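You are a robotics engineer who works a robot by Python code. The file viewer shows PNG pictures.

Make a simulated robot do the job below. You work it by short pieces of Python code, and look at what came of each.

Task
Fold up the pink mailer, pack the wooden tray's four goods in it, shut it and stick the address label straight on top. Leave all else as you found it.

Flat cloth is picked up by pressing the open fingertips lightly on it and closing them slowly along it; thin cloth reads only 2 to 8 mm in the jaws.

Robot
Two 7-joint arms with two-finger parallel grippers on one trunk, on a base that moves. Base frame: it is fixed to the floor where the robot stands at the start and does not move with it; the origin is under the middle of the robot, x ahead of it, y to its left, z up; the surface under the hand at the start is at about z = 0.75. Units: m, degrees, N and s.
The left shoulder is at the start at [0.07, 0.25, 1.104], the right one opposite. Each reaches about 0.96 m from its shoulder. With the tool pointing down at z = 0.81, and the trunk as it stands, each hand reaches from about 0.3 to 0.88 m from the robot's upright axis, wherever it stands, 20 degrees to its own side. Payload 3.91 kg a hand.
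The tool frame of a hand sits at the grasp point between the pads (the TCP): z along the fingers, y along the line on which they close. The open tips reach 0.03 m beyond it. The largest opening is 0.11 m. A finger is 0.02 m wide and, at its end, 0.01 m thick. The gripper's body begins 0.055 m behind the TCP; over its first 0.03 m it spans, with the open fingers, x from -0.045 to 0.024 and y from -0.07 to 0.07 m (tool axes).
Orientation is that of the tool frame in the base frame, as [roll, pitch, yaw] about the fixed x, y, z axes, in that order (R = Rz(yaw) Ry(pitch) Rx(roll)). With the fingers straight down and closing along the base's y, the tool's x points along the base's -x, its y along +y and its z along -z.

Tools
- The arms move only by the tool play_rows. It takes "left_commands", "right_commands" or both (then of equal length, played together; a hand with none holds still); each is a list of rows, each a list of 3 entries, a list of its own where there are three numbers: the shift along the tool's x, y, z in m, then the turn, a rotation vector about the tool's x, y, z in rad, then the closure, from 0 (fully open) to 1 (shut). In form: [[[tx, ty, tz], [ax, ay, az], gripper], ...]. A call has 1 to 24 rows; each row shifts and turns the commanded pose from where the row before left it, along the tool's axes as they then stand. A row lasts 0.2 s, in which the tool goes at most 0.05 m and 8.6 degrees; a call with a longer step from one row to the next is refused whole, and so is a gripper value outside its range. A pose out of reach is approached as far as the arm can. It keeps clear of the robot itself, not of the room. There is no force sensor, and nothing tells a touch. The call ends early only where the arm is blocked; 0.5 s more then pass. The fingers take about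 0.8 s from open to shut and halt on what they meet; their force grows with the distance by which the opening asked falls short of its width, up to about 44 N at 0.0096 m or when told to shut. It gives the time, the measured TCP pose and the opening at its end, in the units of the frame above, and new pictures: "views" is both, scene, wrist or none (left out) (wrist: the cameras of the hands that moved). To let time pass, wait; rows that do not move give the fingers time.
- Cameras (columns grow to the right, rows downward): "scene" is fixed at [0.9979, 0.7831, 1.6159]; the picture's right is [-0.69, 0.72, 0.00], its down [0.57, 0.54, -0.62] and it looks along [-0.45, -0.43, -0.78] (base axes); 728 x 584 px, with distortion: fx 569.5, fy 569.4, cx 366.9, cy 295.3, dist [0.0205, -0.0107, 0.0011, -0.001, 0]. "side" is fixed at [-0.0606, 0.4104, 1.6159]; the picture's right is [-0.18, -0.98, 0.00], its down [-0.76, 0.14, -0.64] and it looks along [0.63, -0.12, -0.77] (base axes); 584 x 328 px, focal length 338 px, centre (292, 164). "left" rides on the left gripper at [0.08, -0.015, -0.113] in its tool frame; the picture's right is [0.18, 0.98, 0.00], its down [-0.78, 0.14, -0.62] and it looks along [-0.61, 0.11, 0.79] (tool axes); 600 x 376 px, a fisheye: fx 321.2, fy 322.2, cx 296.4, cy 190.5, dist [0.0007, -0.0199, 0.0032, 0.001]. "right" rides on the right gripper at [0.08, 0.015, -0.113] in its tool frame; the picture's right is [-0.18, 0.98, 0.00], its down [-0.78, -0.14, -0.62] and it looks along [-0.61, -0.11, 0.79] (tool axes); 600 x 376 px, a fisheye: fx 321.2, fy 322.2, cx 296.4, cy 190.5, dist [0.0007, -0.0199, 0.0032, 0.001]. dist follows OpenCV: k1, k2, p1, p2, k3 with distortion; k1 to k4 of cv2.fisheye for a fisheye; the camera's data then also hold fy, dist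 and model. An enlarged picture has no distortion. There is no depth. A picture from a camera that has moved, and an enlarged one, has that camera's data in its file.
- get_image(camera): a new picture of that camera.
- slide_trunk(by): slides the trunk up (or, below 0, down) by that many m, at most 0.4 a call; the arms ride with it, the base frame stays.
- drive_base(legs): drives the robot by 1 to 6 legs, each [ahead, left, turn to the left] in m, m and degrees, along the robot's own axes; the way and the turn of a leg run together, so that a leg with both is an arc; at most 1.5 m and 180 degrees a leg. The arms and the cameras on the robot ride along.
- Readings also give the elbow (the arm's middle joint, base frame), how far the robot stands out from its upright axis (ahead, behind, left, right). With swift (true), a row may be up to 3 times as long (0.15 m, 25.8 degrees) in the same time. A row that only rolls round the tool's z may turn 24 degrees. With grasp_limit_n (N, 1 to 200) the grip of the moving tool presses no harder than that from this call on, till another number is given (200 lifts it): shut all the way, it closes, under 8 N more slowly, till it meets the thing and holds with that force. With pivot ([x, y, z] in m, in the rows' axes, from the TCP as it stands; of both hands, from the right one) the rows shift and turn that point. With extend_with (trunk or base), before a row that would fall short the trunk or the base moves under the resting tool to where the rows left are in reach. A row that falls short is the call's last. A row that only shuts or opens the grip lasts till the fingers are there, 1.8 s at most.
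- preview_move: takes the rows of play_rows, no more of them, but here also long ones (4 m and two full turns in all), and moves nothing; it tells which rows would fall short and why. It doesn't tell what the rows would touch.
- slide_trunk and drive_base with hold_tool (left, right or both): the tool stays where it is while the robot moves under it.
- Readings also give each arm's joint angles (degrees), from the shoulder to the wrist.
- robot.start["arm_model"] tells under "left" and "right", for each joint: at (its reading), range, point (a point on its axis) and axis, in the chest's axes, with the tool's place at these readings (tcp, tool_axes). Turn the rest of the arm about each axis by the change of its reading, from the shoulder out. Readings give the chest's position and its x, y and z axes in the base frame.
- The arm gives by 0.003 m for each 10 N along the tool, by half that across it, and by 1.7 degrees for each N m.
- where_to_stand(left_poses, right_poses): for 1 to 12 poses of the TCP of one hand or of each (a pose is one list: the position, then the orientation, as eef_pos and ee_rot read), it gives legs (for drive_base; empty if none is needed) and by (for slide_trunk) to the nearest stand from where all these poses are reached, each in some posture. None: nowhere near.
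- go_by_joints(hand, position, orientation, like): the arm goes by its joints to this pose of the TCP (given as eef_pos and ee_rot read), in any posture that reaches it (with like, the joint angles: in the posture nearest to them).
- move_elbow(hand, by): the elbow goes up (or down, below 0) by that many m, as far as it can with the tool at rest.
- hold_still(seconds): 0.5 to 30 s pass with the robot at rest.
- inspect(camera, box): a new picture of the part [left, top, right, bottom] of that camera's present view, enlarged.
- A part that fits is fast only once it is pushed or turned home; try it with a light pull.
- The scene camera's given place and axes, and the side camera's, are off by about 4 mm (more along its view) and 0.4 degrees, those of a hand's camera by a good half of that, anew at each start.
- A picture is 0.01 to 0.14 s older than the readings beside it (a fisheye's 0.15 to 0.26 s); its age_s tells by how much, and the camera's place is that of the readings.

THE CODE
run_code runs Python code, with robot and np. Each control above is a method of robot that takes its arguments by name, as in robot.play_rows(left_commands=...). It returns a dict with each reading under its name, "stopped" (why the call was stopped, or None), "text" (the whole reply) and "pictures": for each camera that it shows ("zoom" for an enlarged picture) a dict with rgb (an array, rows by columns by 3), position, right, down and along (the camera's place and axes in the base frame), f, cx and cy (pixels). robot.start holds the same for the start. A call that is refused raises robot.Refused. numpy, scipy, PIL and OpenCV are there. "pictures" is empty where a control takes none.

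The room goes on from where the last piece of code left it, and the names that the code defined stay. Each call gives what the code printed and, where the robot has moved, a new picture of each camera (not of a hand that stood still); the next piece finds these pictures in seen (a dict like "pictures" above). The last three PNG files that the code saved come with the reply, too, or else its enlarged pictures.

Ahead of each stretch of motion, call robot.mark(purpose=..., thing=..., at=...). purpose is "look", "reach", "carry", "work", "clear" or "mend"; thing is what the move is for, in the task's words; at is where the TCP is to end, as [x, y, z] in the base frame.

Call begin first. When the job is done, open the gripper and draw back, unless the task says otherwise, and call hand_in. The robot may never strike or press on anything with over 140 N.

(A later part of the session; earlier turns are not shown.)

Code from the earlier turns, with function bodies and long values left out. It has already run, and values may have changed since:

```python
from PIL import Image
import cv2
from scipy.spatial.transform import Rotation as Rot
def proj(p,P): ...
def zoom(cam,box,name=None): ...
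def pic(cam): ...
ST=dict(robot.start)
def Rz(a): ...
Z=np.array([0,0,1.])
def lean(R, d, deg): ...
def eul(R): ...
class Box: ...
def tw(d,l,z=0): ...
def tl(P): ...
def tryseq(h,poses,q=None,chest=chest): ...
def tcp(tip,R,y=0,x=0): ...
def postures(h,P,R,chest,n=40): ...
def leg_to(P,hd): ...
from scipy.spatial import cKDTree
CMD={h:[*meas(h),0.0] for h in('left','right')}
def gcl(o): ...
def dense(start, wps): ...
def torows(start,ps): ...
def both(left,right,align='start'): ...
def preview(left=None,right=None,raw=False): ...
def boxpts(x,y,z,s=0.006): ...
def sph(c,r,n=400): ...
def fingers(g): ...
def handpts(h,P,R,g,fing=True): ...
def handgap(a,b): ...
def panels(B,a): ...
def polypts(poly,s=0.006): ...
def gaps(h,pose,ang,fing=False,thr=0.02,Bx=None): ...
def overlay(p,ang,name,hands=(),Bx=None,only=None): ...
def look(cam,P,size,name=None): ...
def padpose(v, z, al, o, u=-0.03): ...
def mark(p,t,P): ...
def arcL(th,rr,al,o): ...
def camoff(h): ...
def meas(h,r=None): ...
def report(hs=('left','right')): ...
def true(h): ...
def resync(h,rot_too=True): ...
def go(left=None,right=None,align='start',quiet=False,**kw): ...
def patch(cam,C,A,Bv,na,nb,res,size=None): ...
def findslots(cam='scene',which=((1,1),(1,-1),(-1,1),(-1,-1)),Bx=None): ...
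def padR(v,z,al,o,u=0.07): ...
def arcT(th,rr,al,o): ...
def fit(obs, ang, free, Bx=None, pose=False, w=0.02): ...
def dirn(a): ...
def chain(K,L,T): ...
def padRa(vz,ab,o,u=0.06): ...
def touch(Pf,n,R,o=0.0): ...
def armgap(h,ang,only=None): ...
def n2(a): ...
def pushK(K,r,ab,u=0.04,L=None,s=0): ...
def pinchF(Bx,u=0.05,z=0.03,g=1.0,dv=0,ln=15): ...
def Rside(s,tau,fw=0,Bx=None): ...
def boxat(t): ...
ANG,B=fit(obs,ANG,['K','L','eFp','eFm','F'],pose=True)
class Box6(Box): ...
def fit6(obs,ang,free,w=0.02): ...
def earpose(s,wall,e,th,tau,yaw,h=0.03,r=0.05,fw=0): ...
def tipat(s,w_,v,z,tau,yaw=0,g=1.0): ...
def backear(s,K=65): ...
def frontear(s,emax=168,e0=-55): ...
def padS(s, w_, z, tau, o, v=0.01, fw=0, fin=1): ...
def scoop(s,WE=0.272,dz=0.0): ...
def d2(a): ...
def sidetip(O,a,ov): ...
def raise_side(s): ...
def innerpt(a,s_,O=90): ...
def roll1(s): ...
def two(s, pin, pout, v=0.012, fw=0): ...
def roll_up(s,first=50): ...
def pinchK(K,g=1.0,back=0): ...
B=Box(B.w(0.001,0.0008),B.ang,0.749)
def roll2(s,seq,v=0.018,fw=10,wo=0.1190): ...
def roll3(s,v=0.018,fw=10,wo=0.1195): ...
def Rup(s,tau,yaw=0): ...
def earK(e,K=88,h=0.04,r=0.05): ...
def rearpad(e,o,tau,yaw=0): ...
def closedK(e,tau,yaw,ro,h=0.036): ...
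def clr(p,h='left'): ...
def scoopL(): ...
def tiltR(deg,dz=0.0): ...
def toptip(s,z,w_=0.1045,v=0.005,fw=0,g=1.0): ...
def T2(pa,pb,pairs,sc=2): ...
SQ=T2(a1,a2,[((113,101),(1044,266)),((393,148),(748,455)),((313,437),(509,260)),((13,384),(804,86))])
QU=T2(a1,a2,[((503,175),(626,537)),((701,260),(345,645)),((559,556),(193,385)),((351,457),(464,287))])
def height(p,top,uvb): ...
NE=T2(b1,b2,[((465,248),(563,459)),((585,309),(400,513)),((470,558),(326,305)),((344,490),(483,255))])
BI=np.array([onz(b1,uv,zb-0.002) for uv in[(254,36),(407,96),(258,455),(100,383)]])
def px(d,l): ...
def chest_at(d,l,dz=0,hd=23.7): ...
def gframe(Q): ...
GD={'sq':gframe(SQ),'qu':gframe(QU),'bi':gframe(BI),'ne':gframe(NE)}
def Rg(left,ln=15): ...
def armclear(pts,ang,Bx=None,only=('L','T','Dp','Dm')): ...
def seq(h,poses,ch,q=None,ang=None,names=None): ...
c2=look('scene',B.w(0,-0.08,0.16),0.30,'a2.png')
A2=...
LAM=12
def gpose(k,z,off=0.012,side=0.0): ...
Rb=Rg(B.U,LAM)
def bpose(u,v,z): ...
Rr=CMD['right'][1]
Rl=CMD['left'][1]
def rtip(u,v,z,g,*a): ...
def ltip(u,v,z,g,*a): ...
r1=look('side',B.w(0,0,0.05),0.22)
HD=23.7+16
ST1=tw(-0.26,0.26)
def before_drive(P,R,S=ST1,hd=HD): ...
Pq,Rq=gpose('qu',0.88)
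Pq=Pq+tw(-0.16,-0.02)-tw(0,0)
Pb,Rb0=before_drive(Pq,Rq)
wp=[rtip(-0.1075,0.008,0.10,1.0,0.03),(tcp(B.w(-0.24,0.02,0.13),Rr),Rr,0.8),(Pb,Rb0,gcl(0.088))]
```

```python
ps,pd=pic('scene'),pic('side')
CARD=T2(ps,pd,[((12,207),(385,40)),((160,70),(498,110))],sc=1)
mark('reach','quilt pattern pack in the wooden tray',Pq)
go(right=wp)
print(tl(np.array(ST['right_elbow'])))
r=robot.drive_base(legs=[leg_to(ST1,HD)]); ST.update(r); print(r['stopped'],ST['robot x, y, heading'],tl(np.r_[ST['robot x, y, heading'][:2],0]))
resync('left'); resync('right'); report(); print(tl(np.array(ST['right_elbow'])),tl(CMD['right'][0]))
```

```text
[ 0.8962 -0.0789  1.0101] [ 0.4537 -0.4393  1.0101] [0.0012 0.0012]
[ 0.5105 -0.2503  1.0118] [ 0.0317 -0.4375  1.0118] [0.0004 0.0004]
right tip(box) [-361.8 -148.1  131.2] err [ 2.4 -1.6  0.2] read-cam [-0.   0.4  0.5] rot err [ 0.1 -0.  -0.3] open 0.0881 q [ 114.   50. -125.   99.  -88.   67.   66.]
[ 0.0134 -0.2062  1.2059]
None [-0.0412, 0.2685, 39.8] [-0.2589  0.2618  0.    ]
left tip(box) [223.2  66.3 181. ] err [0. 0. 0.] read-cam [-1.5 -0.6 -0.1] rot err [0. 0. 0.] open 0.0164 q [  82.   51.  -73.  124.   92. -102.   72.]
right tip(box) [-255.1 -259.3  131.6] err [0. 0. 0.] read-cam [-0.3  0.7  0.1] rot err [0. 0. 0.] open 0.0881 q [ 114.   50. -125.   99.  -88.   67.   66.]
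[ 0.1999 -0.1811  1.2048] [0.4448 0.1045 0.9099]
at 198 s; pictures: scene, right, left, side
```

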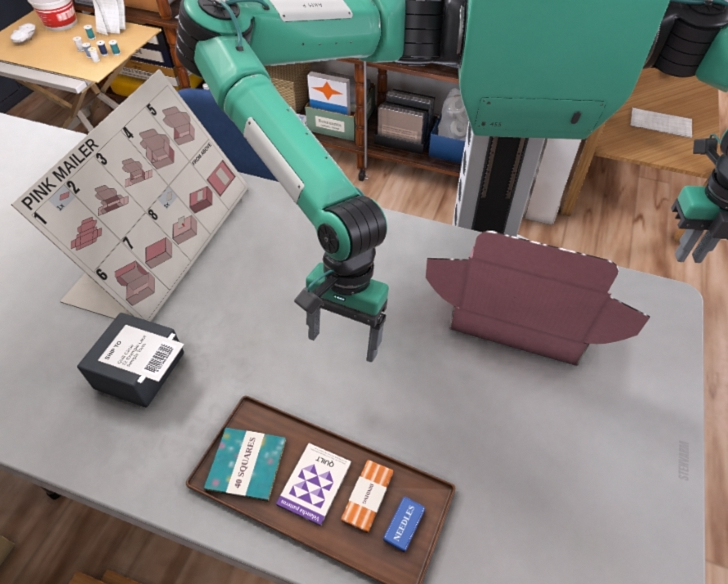

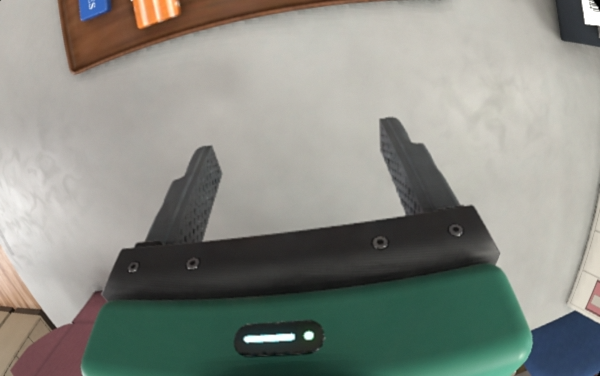

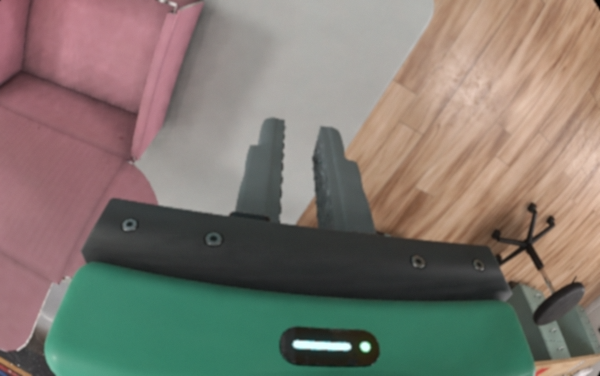

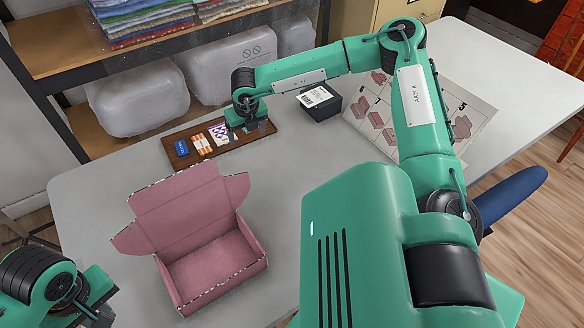

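```python
def govl(p,name,hand='right',goods=None,drop=None):
    im=p['rgb'].copy()
    for Q in (goods or (SQ,QU,BI,NE)):
        Qq=np.vstack([np.linspace(Q[i],Q[(i+1)%4],8) for i in range(4)])
        cv2.polylines(im,[(proj(p,Qq)*16).astype(np.int32)],True,(255,0,0),1,cv2.LINE_AA,4)
    P,R=true(hand); o=ST[hand+'_opening']/2
    for s in(1,-1):
        Q=np.array([[-.01,s*o,-.0],[-.01,s*o,.03],[.01,s*o,.03],[.01,s*o,-.0]])@R.T+P
        cv2.polylines(im,[(proj(p,Q)*16).astype(np.int32)],False,(255,255,0),1,cv2.LINE_AA,4)
        if drop is not None:
            Q=np.array([[-.01,s*o,.03],[.01,s*o,.03],[.01,s*(o+.01),.03],[-.01,s*(o+.01),.03]])@R.T+P; Q[:,2]=drop
            cv2.polylines(im,[(proj(p,Q)*16).astype(np.int32)],True,(0,255,255),1,cv2.LINE_AA,4)
    Image.fromarray(im).save(name)
P,R=gpose('qu',0.785); mark('reach','quilt pattern pack',gpose('qu',0.755)[0])
go(right=[(P,R,gcl(0.088),0.04)])
w1=zoom('right',[120,10,480,236]); govl(w1,'a1.png',drop=0.7583)
s1=look('scene',GD['qu']['C']+0.01*Z,0.17); govl(s1,'a2.png',drop=0.7583)
```

```text
right tip(box) [-236.  -418.1   36. ] err [-0.8 -0.3  0. ] read-cam [-0.3 -0.  -0.1] rot err [0.1 0.  0.2] open 0.0881 q [  95.   32. -120.   57.  -79.   61.   44.]
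at 200 s; pictures: scene, right, side, a1.png, a2.png
```

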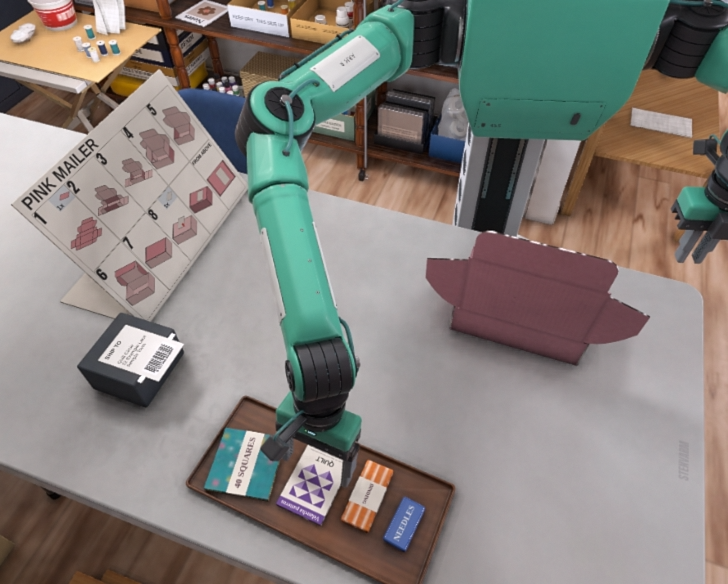

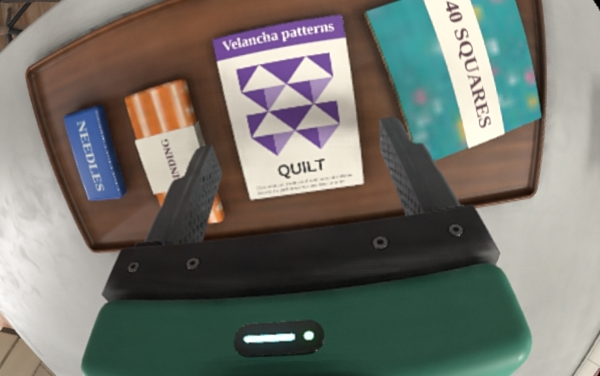

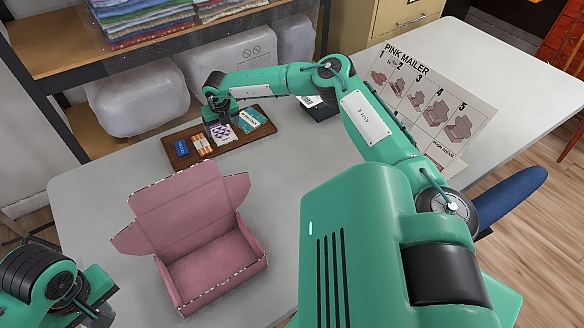

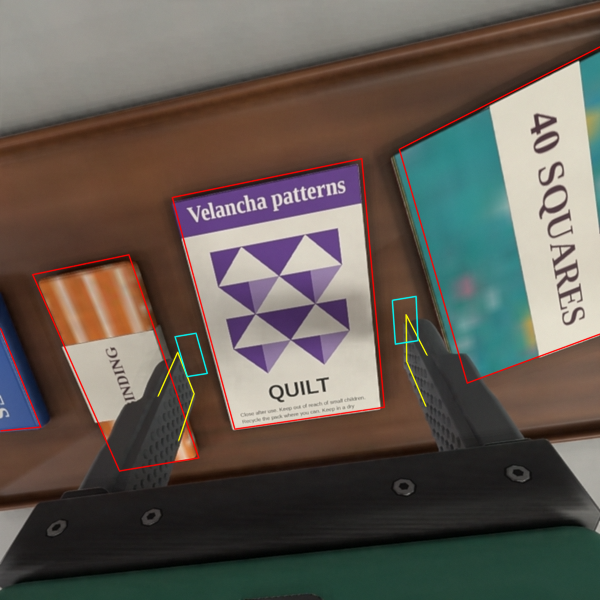

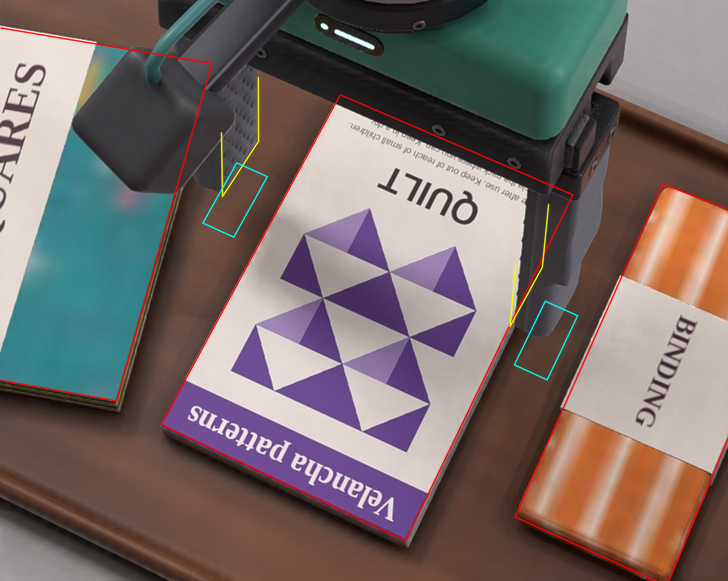

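```python
P,R=gpose('qu',0.7535,side=0.0005)
go(right=[(P,R,gcl(0.086),0.016)])
go(right=[(None,None,gcl(0.066))],grasp_limit_n=20)
w1=zoom('right',[150,10,450,200],'a1.png')
```

```text
right tip(box) [-234.6 -419.2    8.2] err [ 0.1 -1.3  3.7] read-cam [ 0.6  0.3 -0. ] rot err [-0.   0.   0.2] open 0.0856 q [  92.   31. -120.   54.  -80.   59.   44.]
right tip(box) [-234.3 -418.3    8.1] err [ 0.4 -0.4  3.6] read-cam [ 0.3 -0.6  0.1] rot err [-0.   0.2  0.2] open 0.0742 q [  92.   31. -120.   55.  -80.   59.   44.]
at 202 s; pictures: scene, right, side, a1.png
```

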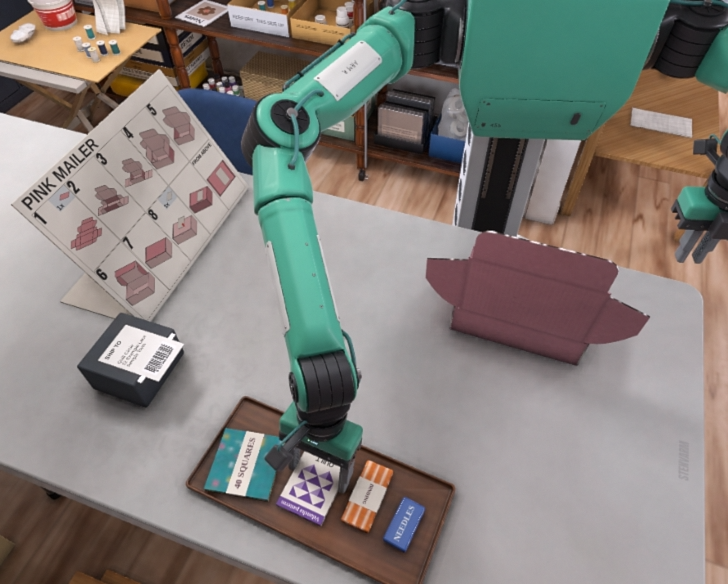

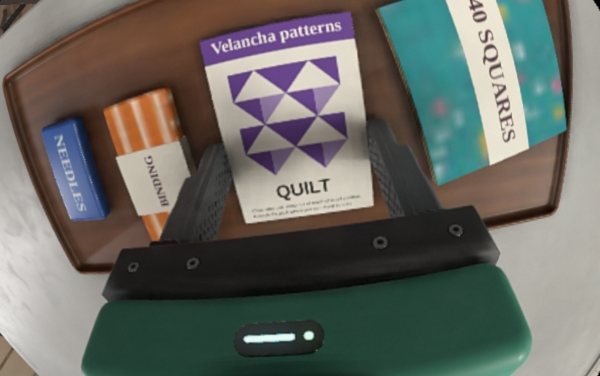

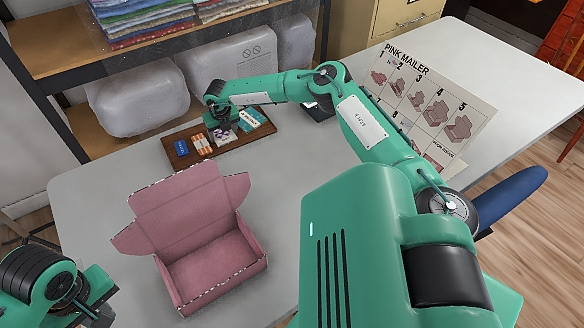

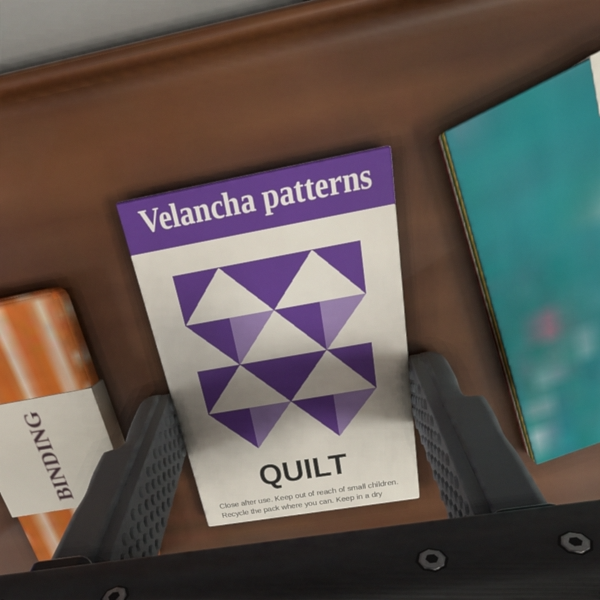

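```python
from scipy.interpolate import CubicSpline, PchipInterpolator
from scipy.spatial.transform import Slerp
def smooth(h,keys,step=0.04,start=None,ease=True):
    # keys: (P,R,g); spline through the TCP places, sampled evenly, gentle at both ends
    K=[tuple(start or CMD[h])]+[tuple(k[:3]) for k in keys]; K=[list(k) for k in K]
    for i in range(1,len(K)):
        for j in range(3):
            if K[i][j] is None: K[i][j]=K[i-1][j]
    Ps=np.array([k[0] for k in K]); Rs=Rot.from_matrix(np.array([k[1] for k in K]))
    ds=np.array([max(np.linalg.norm(Ps[i+1]-Ps[i]),np.degrees((Rs[i].inv()*Rs[i+1]).magnitude())/7.5*step,1e-4) for i in range(len(K)-1)])
    t=np.r_[0,np.cumsum(ds)]; sp=PchipInterpolator(t,Ps); sl=Slerp(t,Rs)
    n=int(np.ceil(t[-1]/step))+(1 if ease else 0)
    w=np.ones(n)
    if ease and n>2: w[0]=w[-1]=0.5
    tt=np.minimum(np.cumsum(w)/w.sum()*t[-1],t[-1])
    return [(sp(x),sl(x).as_matrix(),float(np.interp(x,t,[k[2] for k in K])),0.049,8.55) for x in tt]
def check(h,wps,ang=None,thr=0.015,extra=None):
    worst={}
    for w in dense(CMD[h],wps):
        for k,v in gaps(h,w,ang or ANG,fing=True,thr=thr).items(): worst[k]=min(worst.get(k,99),v)
        if extra is not None:
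            t=cKDTree(extra@w[1].T+w[0])
            for n,p in panels(B,ang or ANG).items():
                d=t.query(polypts(p))[0].min()
                if d<thr: worst['load-'+n]=min(worst.get('load-'+n,99),round(d*1000))
    print(h,'gaps',worst)
def loadpts(k,Pg,Rg_):
    g=GD[k]; pts=[g['C']+a*g['w']/2*g['left']+b*g['ln']/2*g['fwd']+c*Z for a in np.linspace(-1,1,9) for b in np.linspace(-1,1,9) for c in(0.002,-0.006)]
    return (np.array(pts)-Pg)@Rg_
def Rmix(R0,R1,f): return R0@Rot.from_rotvec(Rot.from_matrix(R0.T@R1).as_rotvec()*f).as_matrix()
def carrykeys(k,u,v,ztop=0.108,off=0.012,side=0.0):
    P0,R0=gpose(k,0.80,off,side); l0=tl(P0)[1]; Rm=Rmix(R0,Rb,0.5)
    return [(P0,R0,None),(tcp(tw(0.47,0.5*l0+0.035,0.85),Rm),Rm,None),(tcp(tw(0.30,0.075,0.862),Rb),Rb,None),(tcp(tw(0.195,0.175,0.862),Rb),Rb,None),bpose(u-0.06,v+0.004,ztop+0.004)+(None,),bpose(u,v,ztop-0.012)+(None,)]
LP=loadpts('qu',*true('right'))
wp=smooth('right',carrykeys('qu',-0.005,0.005))
check('right',wp,extra=LP,thr=0.02); preview(right=wp)
```

```text
right gaps {'load-Dm': 14, 'load-L': 19}
right 19 rows: every row is in reach
at 202 s; pictures: scene, side
```

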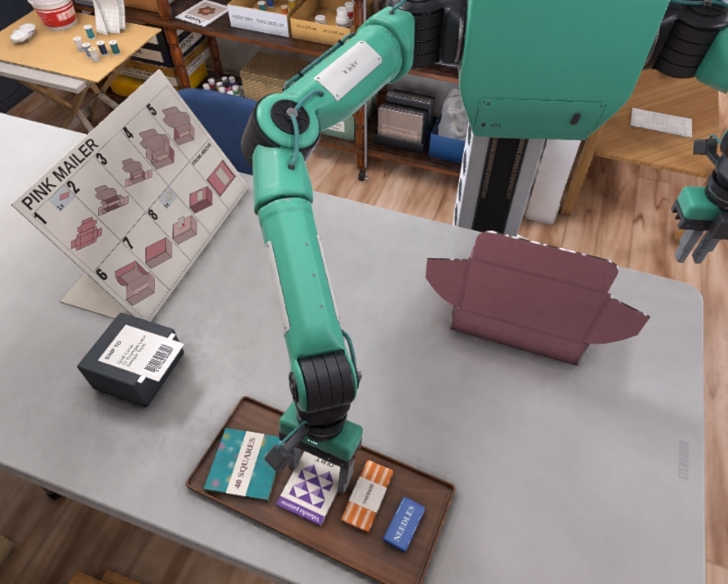

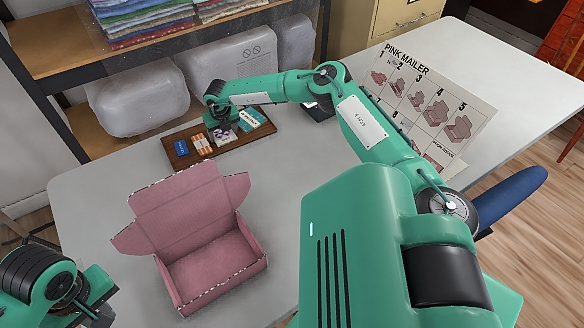

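```python
def carrykeys(k,u,v,ztop=0.108,off=0.012,side=0.0):
    P0,R0=gpose(k,0.80,off,side); l0=tl(P0)[1]; Rm=Rmix(R0,Rb,0.5)
    return [(P0,R0,None),(tcp(tw(0.46,0.4*l0+0.04,0.85),Rm),Rm,None),(tcp(tw(0.29,0.07,0.862),Rb),Rb,None),(tcp(tw(0.184,0.175,0.862),Rb),Rb,None),bpose(u-0.06,v+0.009,ztop+0.004)+(None,),bpose(u,v+0.002,ztop-0.012)+(None,)]
wp=smooth('right',carrykeys('qu',-0.005,0.005))
check('right',wp,extra=LP,thr=0.025)
mark('carry','quilt pattern pack into the mailer',bpose(-0.005,0.005,0.006)[0])
go(right=wp)
w1=zoom('right',[60,0,540,300]); overlay(w1,ANG,'a1.png',hands=('right',),only=('base','F','K','Ip','Im')); print(tl(np.array(ST['right_elbow'])),armgap('right',ANG))
```

```text
right gaps {'load-Dm': 21, 'load-K': 24, 'load-L': 21}
right tip(box) [-8.9  5.9 96.2] err [-3.9 -1.1  0.2] read-cam [ 0.3 -0.  -0.3] rot err [-0.1  0.1 -0.1] open 0.074 q [ 105.   18. -112.  121.  -97.   74.  119.]
[0.2628 0.0329 1.1989] {'L': 118, 'T': 83, 'Dp': 157, 'Dm': 124}
at 207 s; pictures: scene, right, side, a1.png
```

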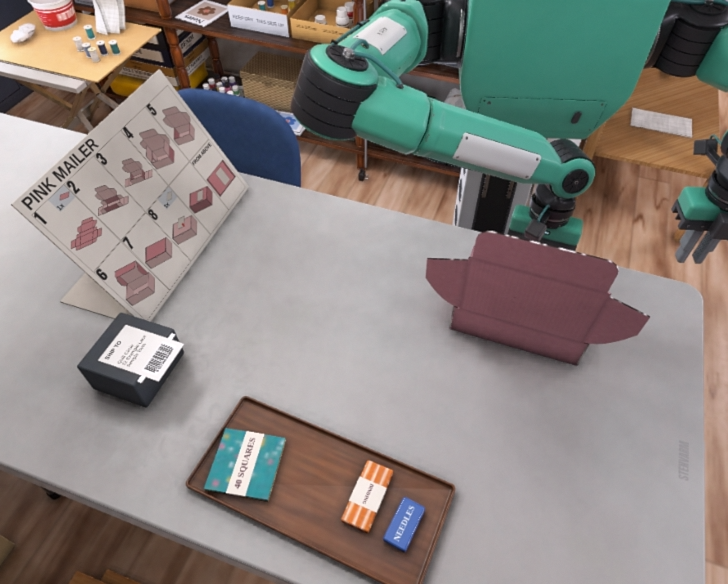

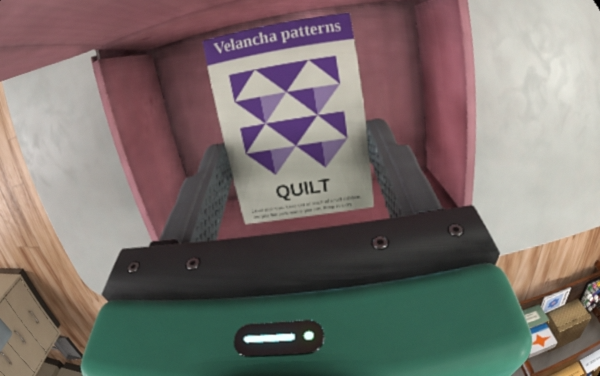

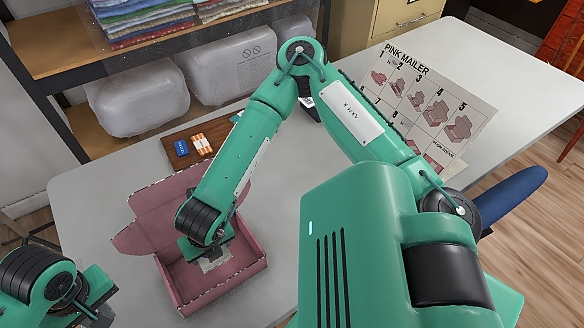

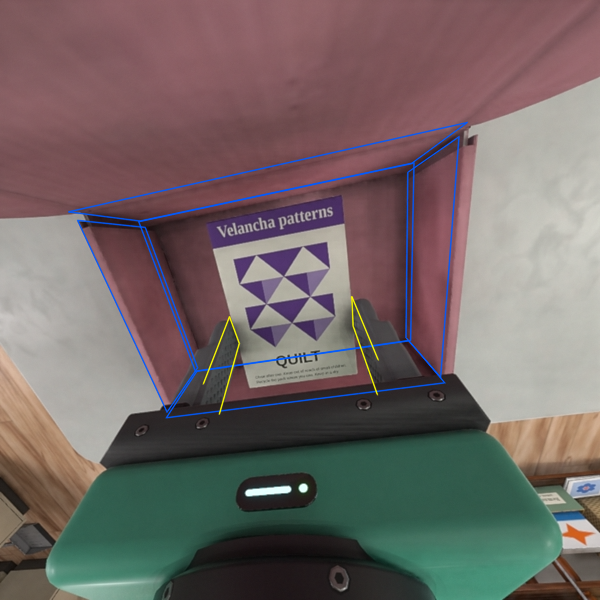

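```python
go(right=[bpose(-0.004,0.006,0.02)+(None,0.03),bpose(-0.004,0.006,0.0055)+(None,0.008)])
print(tl(np.array(ST['right_elbow'])),armgap('right',ANG))
```

```text
right tip(box) [-5.7  4.3  6.2] err [-1.8 -1.4  0.6] read-cam [-0.4  0.4  0.2] rot err [0.  0.6 0. ] open 0.074 q [  97.   15. -118.  117. -109.   70.  123.]
[0.2739 0.0542 1.1422] {'L': 65, 'T': 52, 'Dp': 132, 'Dm': 68}
at 209 s; pictures: scene, right, side
```

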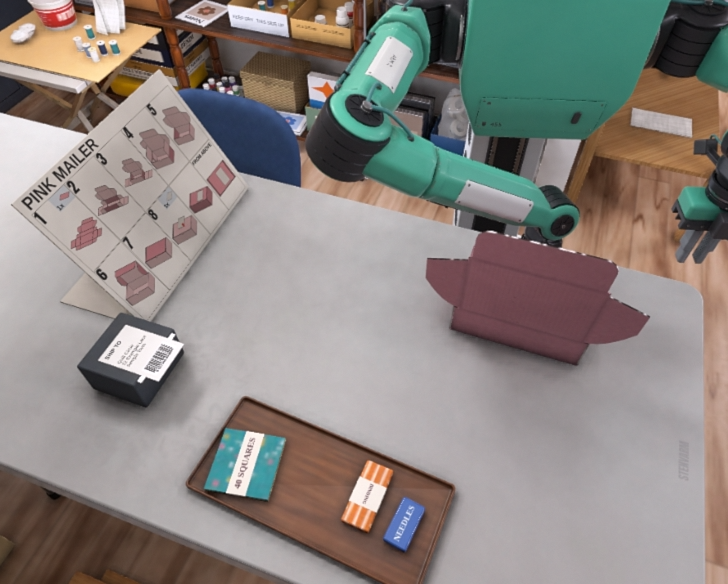

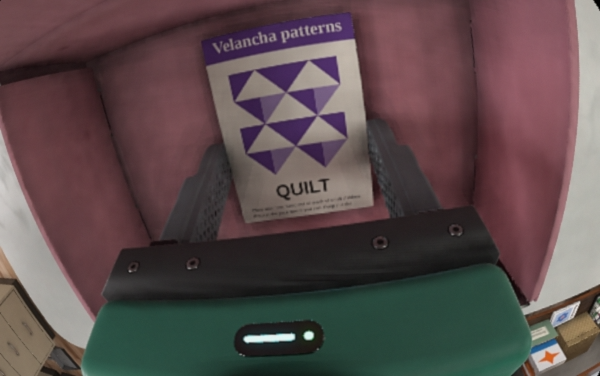

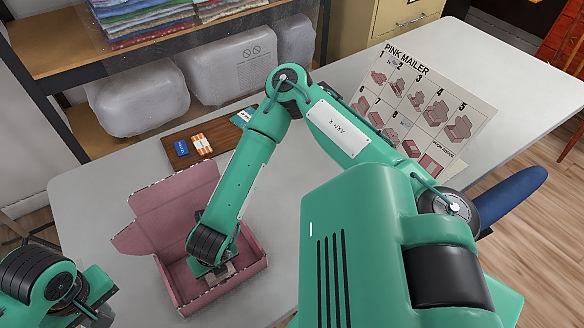

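```python
g=GD['sq']
e1=look('scene',g['C']-0.045*g['left']+0.01*g['fwd'],0.14,'a1.png')
e2=look('side',g['C']-0.045*g['left']+0.01*g['fwd'],0.14); Image.fromarray(e2['rgb']).resize((1168,656),Image.BICUBIC).save('a2.png')
# finger footprints for several offsets, at rim height
im=e1['rgb'].copy()
for off in(-0.012,0.012,0.034):
    c=g['C']+off*g['fwd']; Q=np.array([c+a*g['fwd']-b*g['left'] for a,b in[(-.01,.053),(.01,.053),(.01,.063),(-.01,.063)]]); Q[:,2]=0.757
    cv2.polylines(im,[(proj(e1,Q)*16).astype(np.int32)],True,(0,255,255),1,cv2.LINE_AA,4)
for sd in(0.0,0.022):
    c=g['C']+sd*g['left']; Q=np.array([c+a*g['left']+b*g['fwd'] for a,b in[(-.01,.053),(.01,.053),(.01,.063),(-.01,.063)]]); Q[:,2]=0.757
    cv2.polylines(im,[(proj(e1,Q)*16).astype(np.int32)],True,(255,255,0),1,cv2.LINE_AA,4)
Image.fromarray(im).save('a1.png')
```

```text
at 209 s; pictures: a2.png, a1.png
```

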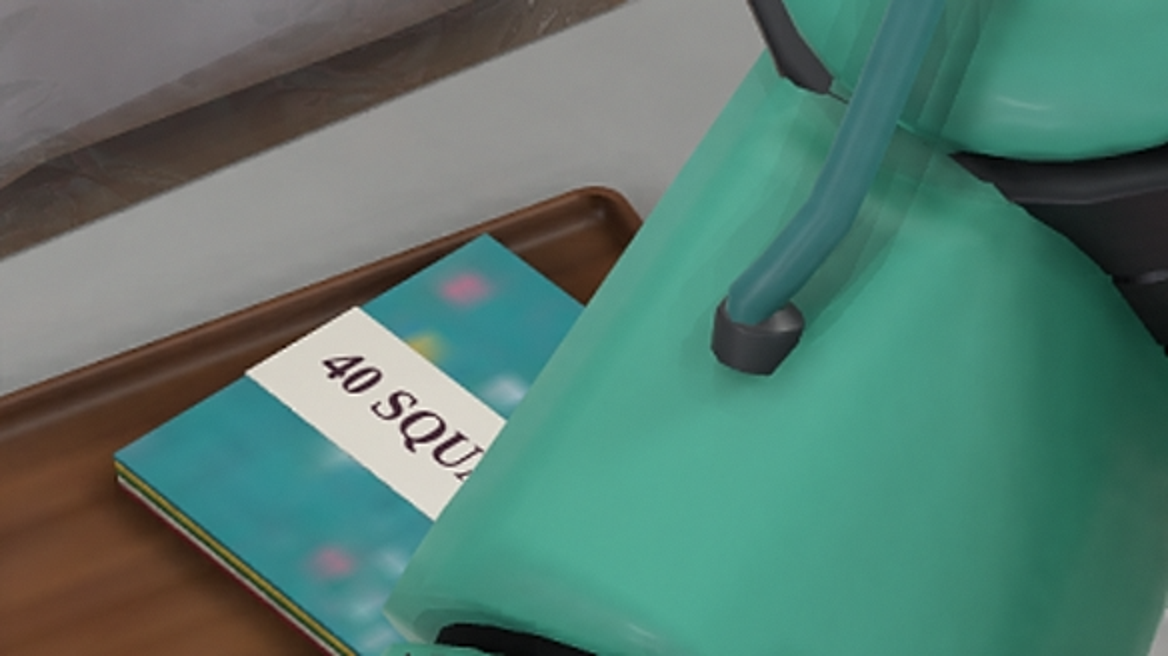

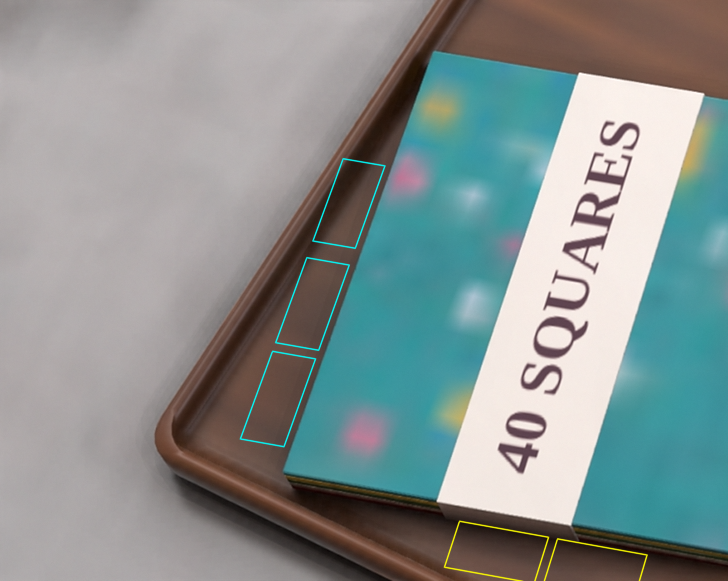

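```python
def backkeys(k,u,v,g,off=0.012,side=0.0,zpre=0.785):
    P1,R1=gpose(k,zpre,off,side); l0=tl(P1)[1]; Rm=Rmix(R1,Rb,0.5); P2,_=gpose(k,zpre+0.035,off+0.03,side)
    return [bpose(u,v+0.002,0.085)+(None,),bpose(u-0.06,v+0.009,0.112)+(g,),(tcp(tw(0.184,0.175,0.862),Rb),Rb,g),(tcp(tw(0.29,0.07,0.862),Rb),Rb,g),(tcp(tw(0.46,0.4*l0+0.04,0.85),Rm),Rm,g),(P2,R1,g),(P1,R1,g)]
mark('clear','quilt pattern pack',bpose(-0.004,0.006,0.02)[0])
go(right=[(None,None,gcl(0.088))],quiet=True)
wp=smooth('right',backkeys('sq',-0.004,0.006,0.0,off=0.0,side=0.002)); check('right',wp)
mark('reach','40 squares pack',gpose('sq',0.757,0,0.002)[0])
go(right=wp)
w1=zoom('right',[200,10,560,236]); govl(w1,'a1.png',goods=(SQ,),drop=0.759)
r1=look('side',B.w(0,0,0.05),0.22); Image.fromarray(r1['rgb']).resize((1168,656),Image.BICUBIC).save('a2.png')
```

```text
right gaps {}
right tip(box) [-349.2 -440.    35.5] err [-2.8 -1.7 -0.5] read-cam [-0.4  0.2 -0.6] rot err [0.1 0.2 0.1] open 0.1101 q [  92.   42. -113.   51.  -78.   62.   15.]
at 215 s; pictures: scene, right, side, a1.png, a2.png
```

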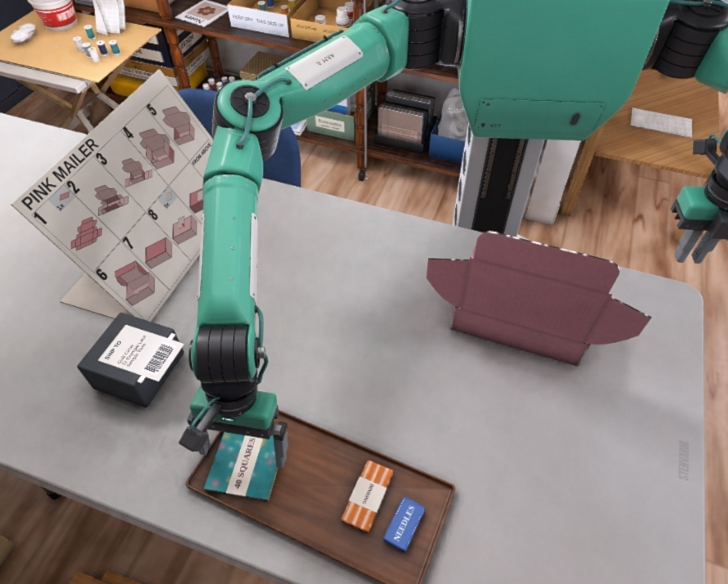

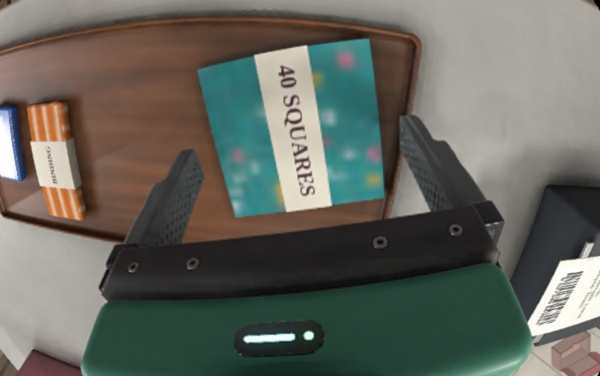

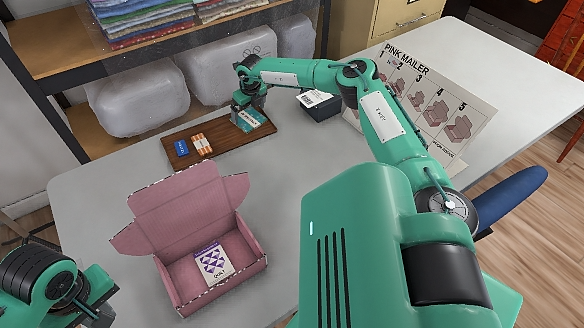

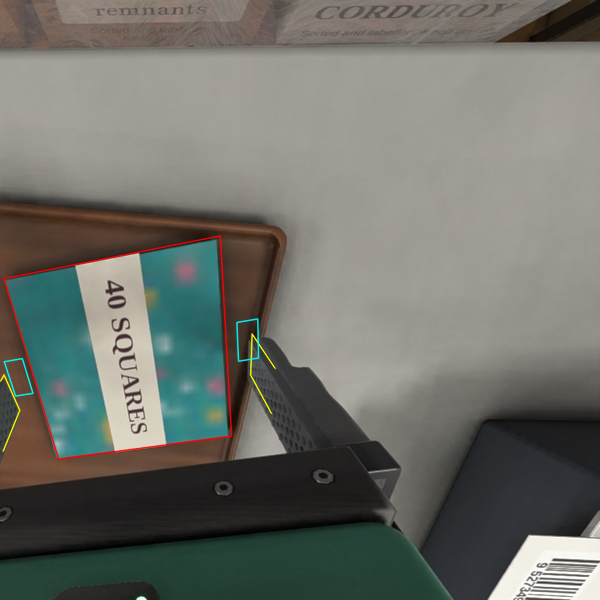

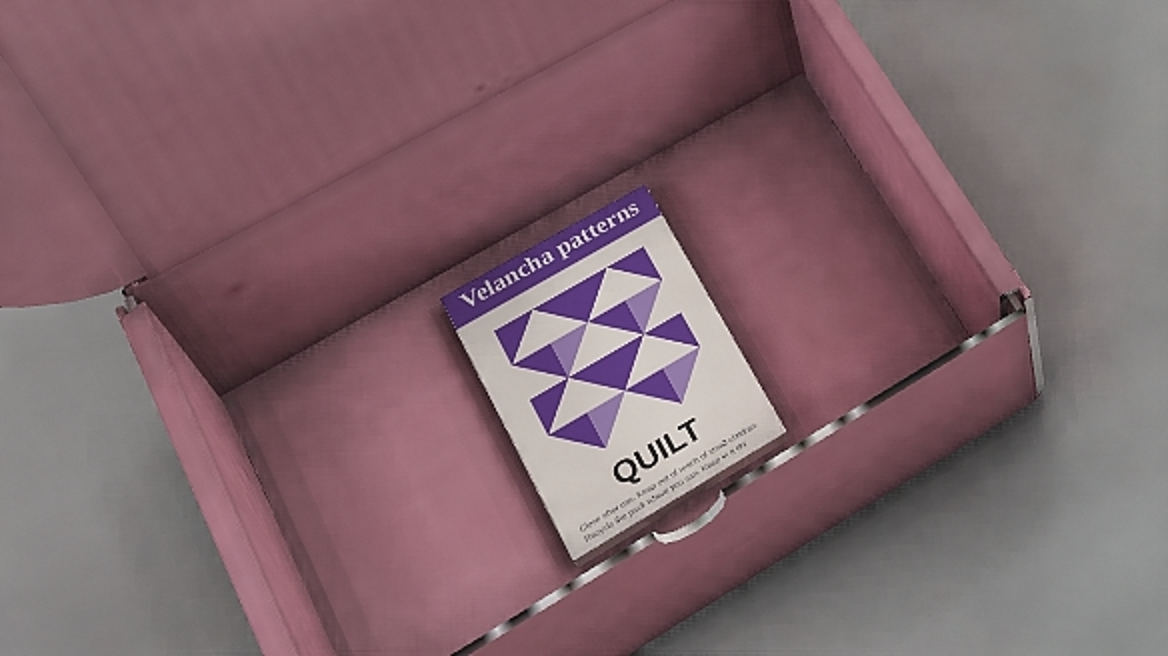

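```python
def rel(k):
    P,R=true('right'); t=P+0.03*R[:,2]-GD[k]['C']; print('side %.1f fwd %.1f z %.4f'%(t@GD[k]['left']*1000,t@GD[k]['fwd']*1000,t[2]+GD[k]['C'][2]))
rel('sq')
go(right=[gpose('sq',0.769,0.0,0.003)+(None,0.01)]); rel('sq')
w1=zoom('right',[150,20,480,230]); govl(w1,'a1.png',goods=(SQ,),drop=0.759)
```

```text
side -1.0 fwd 1.3 z 0.7845
right tip(box) [-347.  -439.3   19.9] err [-1.6 -1.2 -0.1] read-cam [ 0.7  0.9 -0.2] rot err [0.1 0.2 0. ] open 0.1101 q [  90.   41. -113.   50.  -78.   60.   15.]
side 1.3 fwd 1.0 z 0.7689
at 215 s; pictures: scene, right, side, a1.png
```

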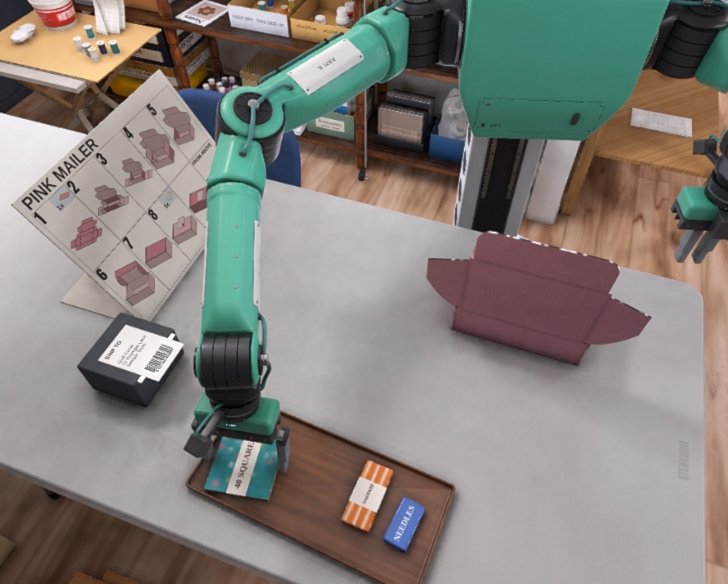

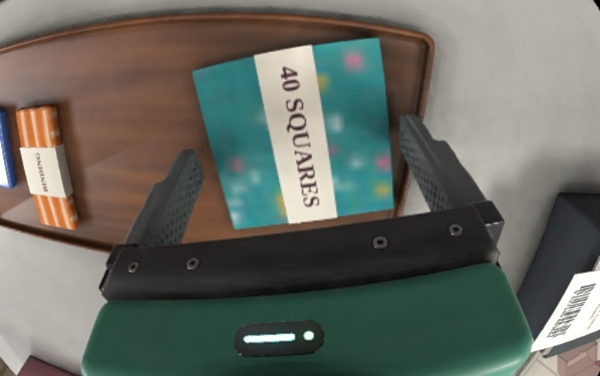

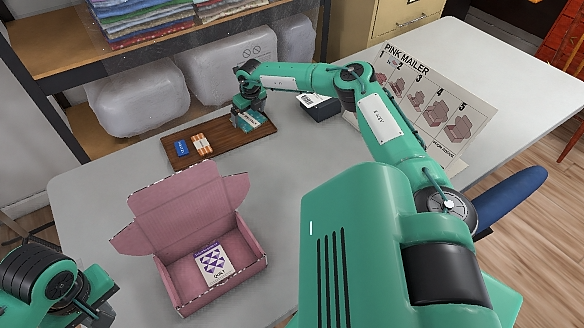

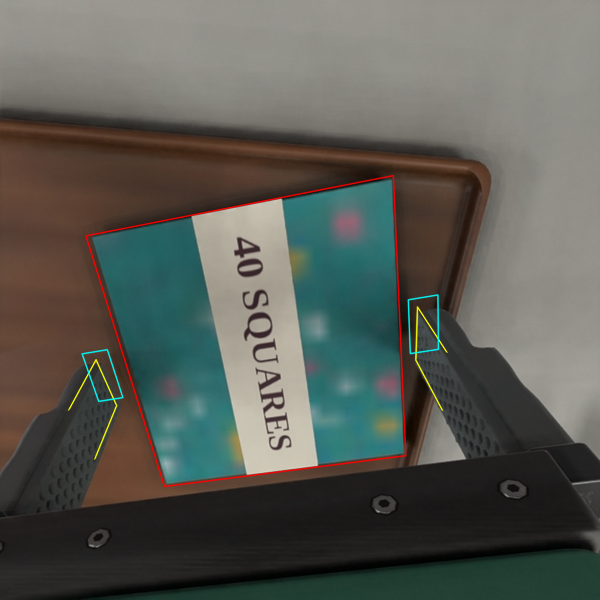

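```python
go(right=[gpose('sq',0.7565,0.0,0.0032)+(None,0.007)]); rel('sq')
if true('right')[0][2]+0.03*true('right')[1][2,2]<0.7585:
    go(right=[(None,None,gcl(0.09))]); rel('sq')
w1=zoom('right',[150,20,480,230],'a1.png')
```

```text
right tip(box) [-347.  -439.3   14.3] err [-1.3 -1.   6.8] read-cam [ 0.3  0.6 -0.1] rot err [-0.9  0.4 -0.2] open 0.1101 q [  90.   40. -114.   50.  -79.   60.   15.]
side 1.2 fwd 1.0 z 0.7633
at 216 s; pictures: scene, right, side, a1.png
```

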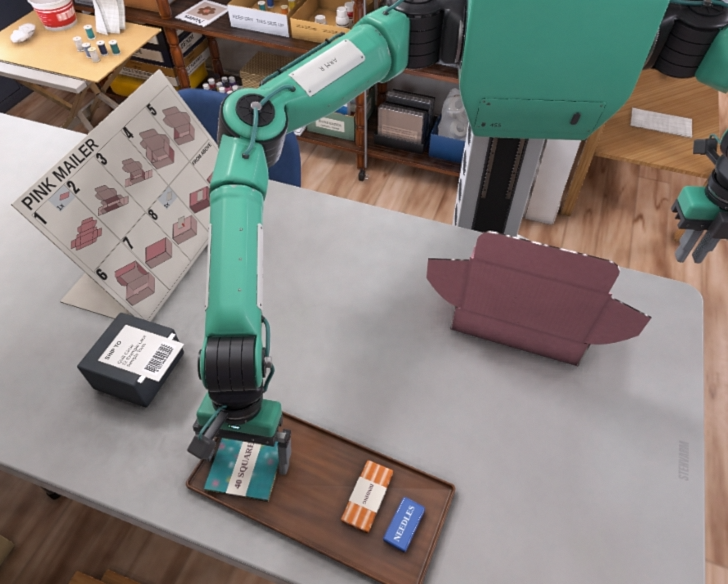

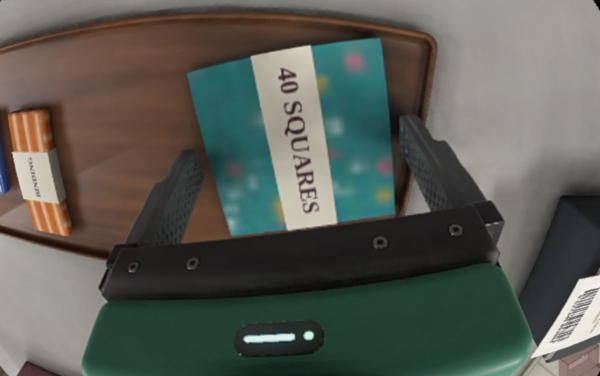

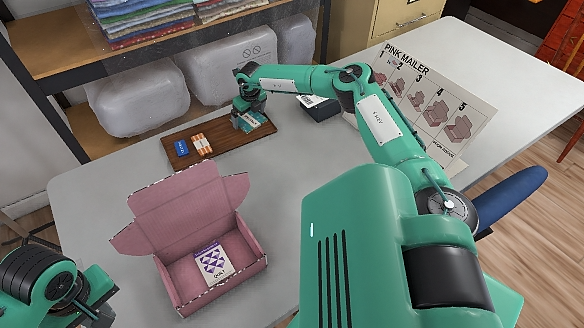

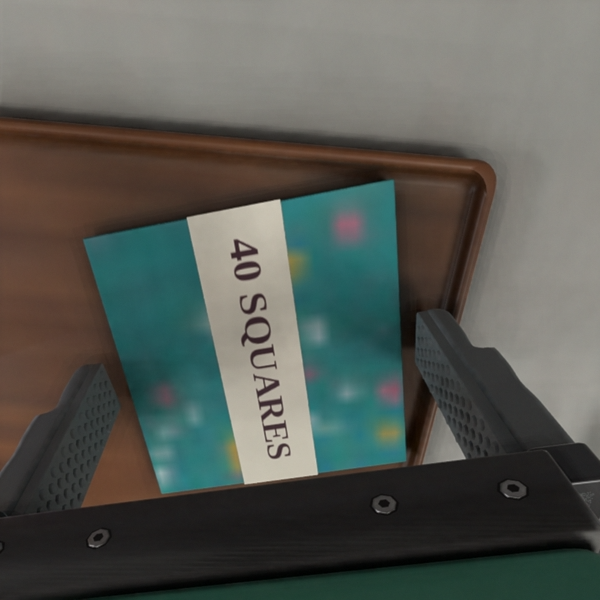

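```python
mark('mend','40 squares pack: fingertip off the tray rim',gpose('sq',0.757,-0.003,0.006)[0])
go(right=[gpose('sq',0.7645,0.0,0.0032)+(None,0.01),gpose('sq',0.7645,-0.003,0.0062)+(None,0.01),gpose('sq',0.7565,-0.003,0.0062)+(None,0.005)]); rel('sq')
if true('right')[0][2]+0.03*true('right')[1][2,2]<0.759:
    mark('reach','40 squares pack',CMD['right'][0]); go(right=[(None,None,gcl(0.09))]); rel('sq')
w1=zoom('right',[150,20,480,230],'a1.png')
```

```text
right tip(box) [-343.1 -441.6    8.3] err [-1.4 -1.2  0.8] read-cam [-0.  -0.5 -0.5] rot err [ 0.  0. -0.] open 0.1101 q [  89.   40. -113.   49.  -78.   60.   14.]
side 4.6 fwd 3.9 z 0.7573
right tip(box) [-342.5 -442.4    8. ] err [-0.7 -2.   0.5] read-cam [-0.7 -0.  -0.2] rot err [-0.1 -0.1 -0.1] open 0.0993 q [  88.   40. -113.   48.  -78.   60.   14.]
side 5.1 fwd 4.8 z 0.7570
at 219 s; pictures: scene, right, side, a1.png
```

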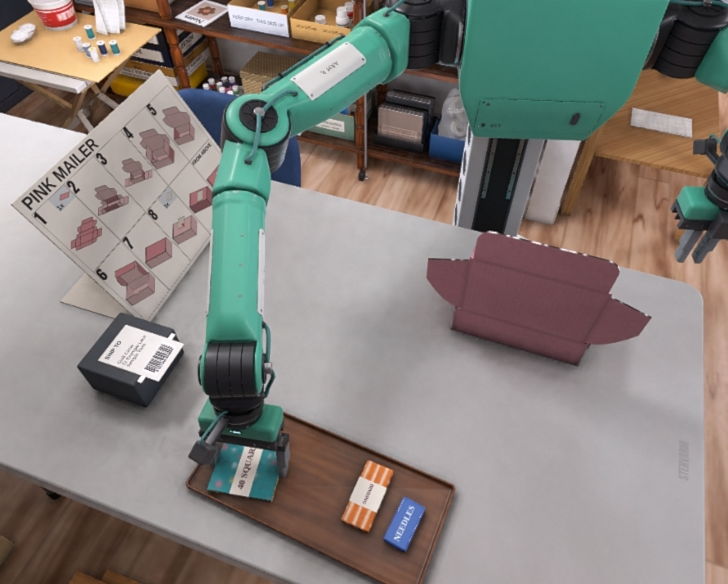

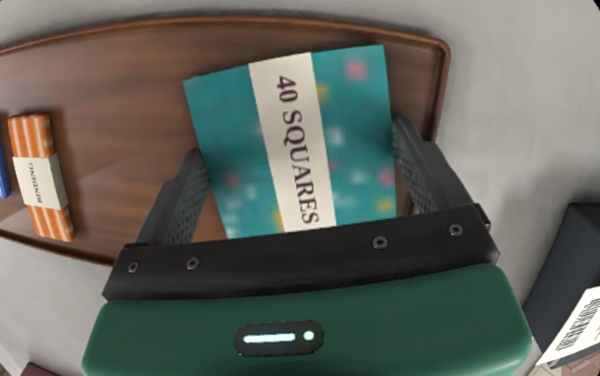

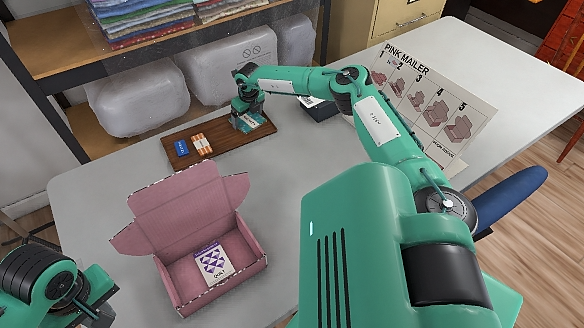

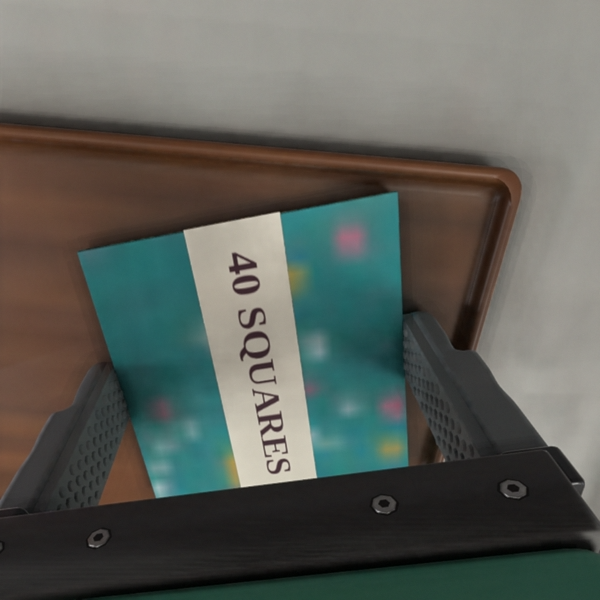

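```python
r1=look('side',B.w(0,-0.02,0.10),0.36); overlay(r1,ANG,'a1.png'); im=Image.open('a1.png').resize((1168,656),Image.BICUBIC); im.save('a1.png')
c2=look('scene',B.w(0,-0.08,0.16),0.32); overlay(c2,ANG,'a2.png',only=('K','L','T','Dp','Dm'))
```

```text
at 219 s; pictures: a1.png, a2.png
```

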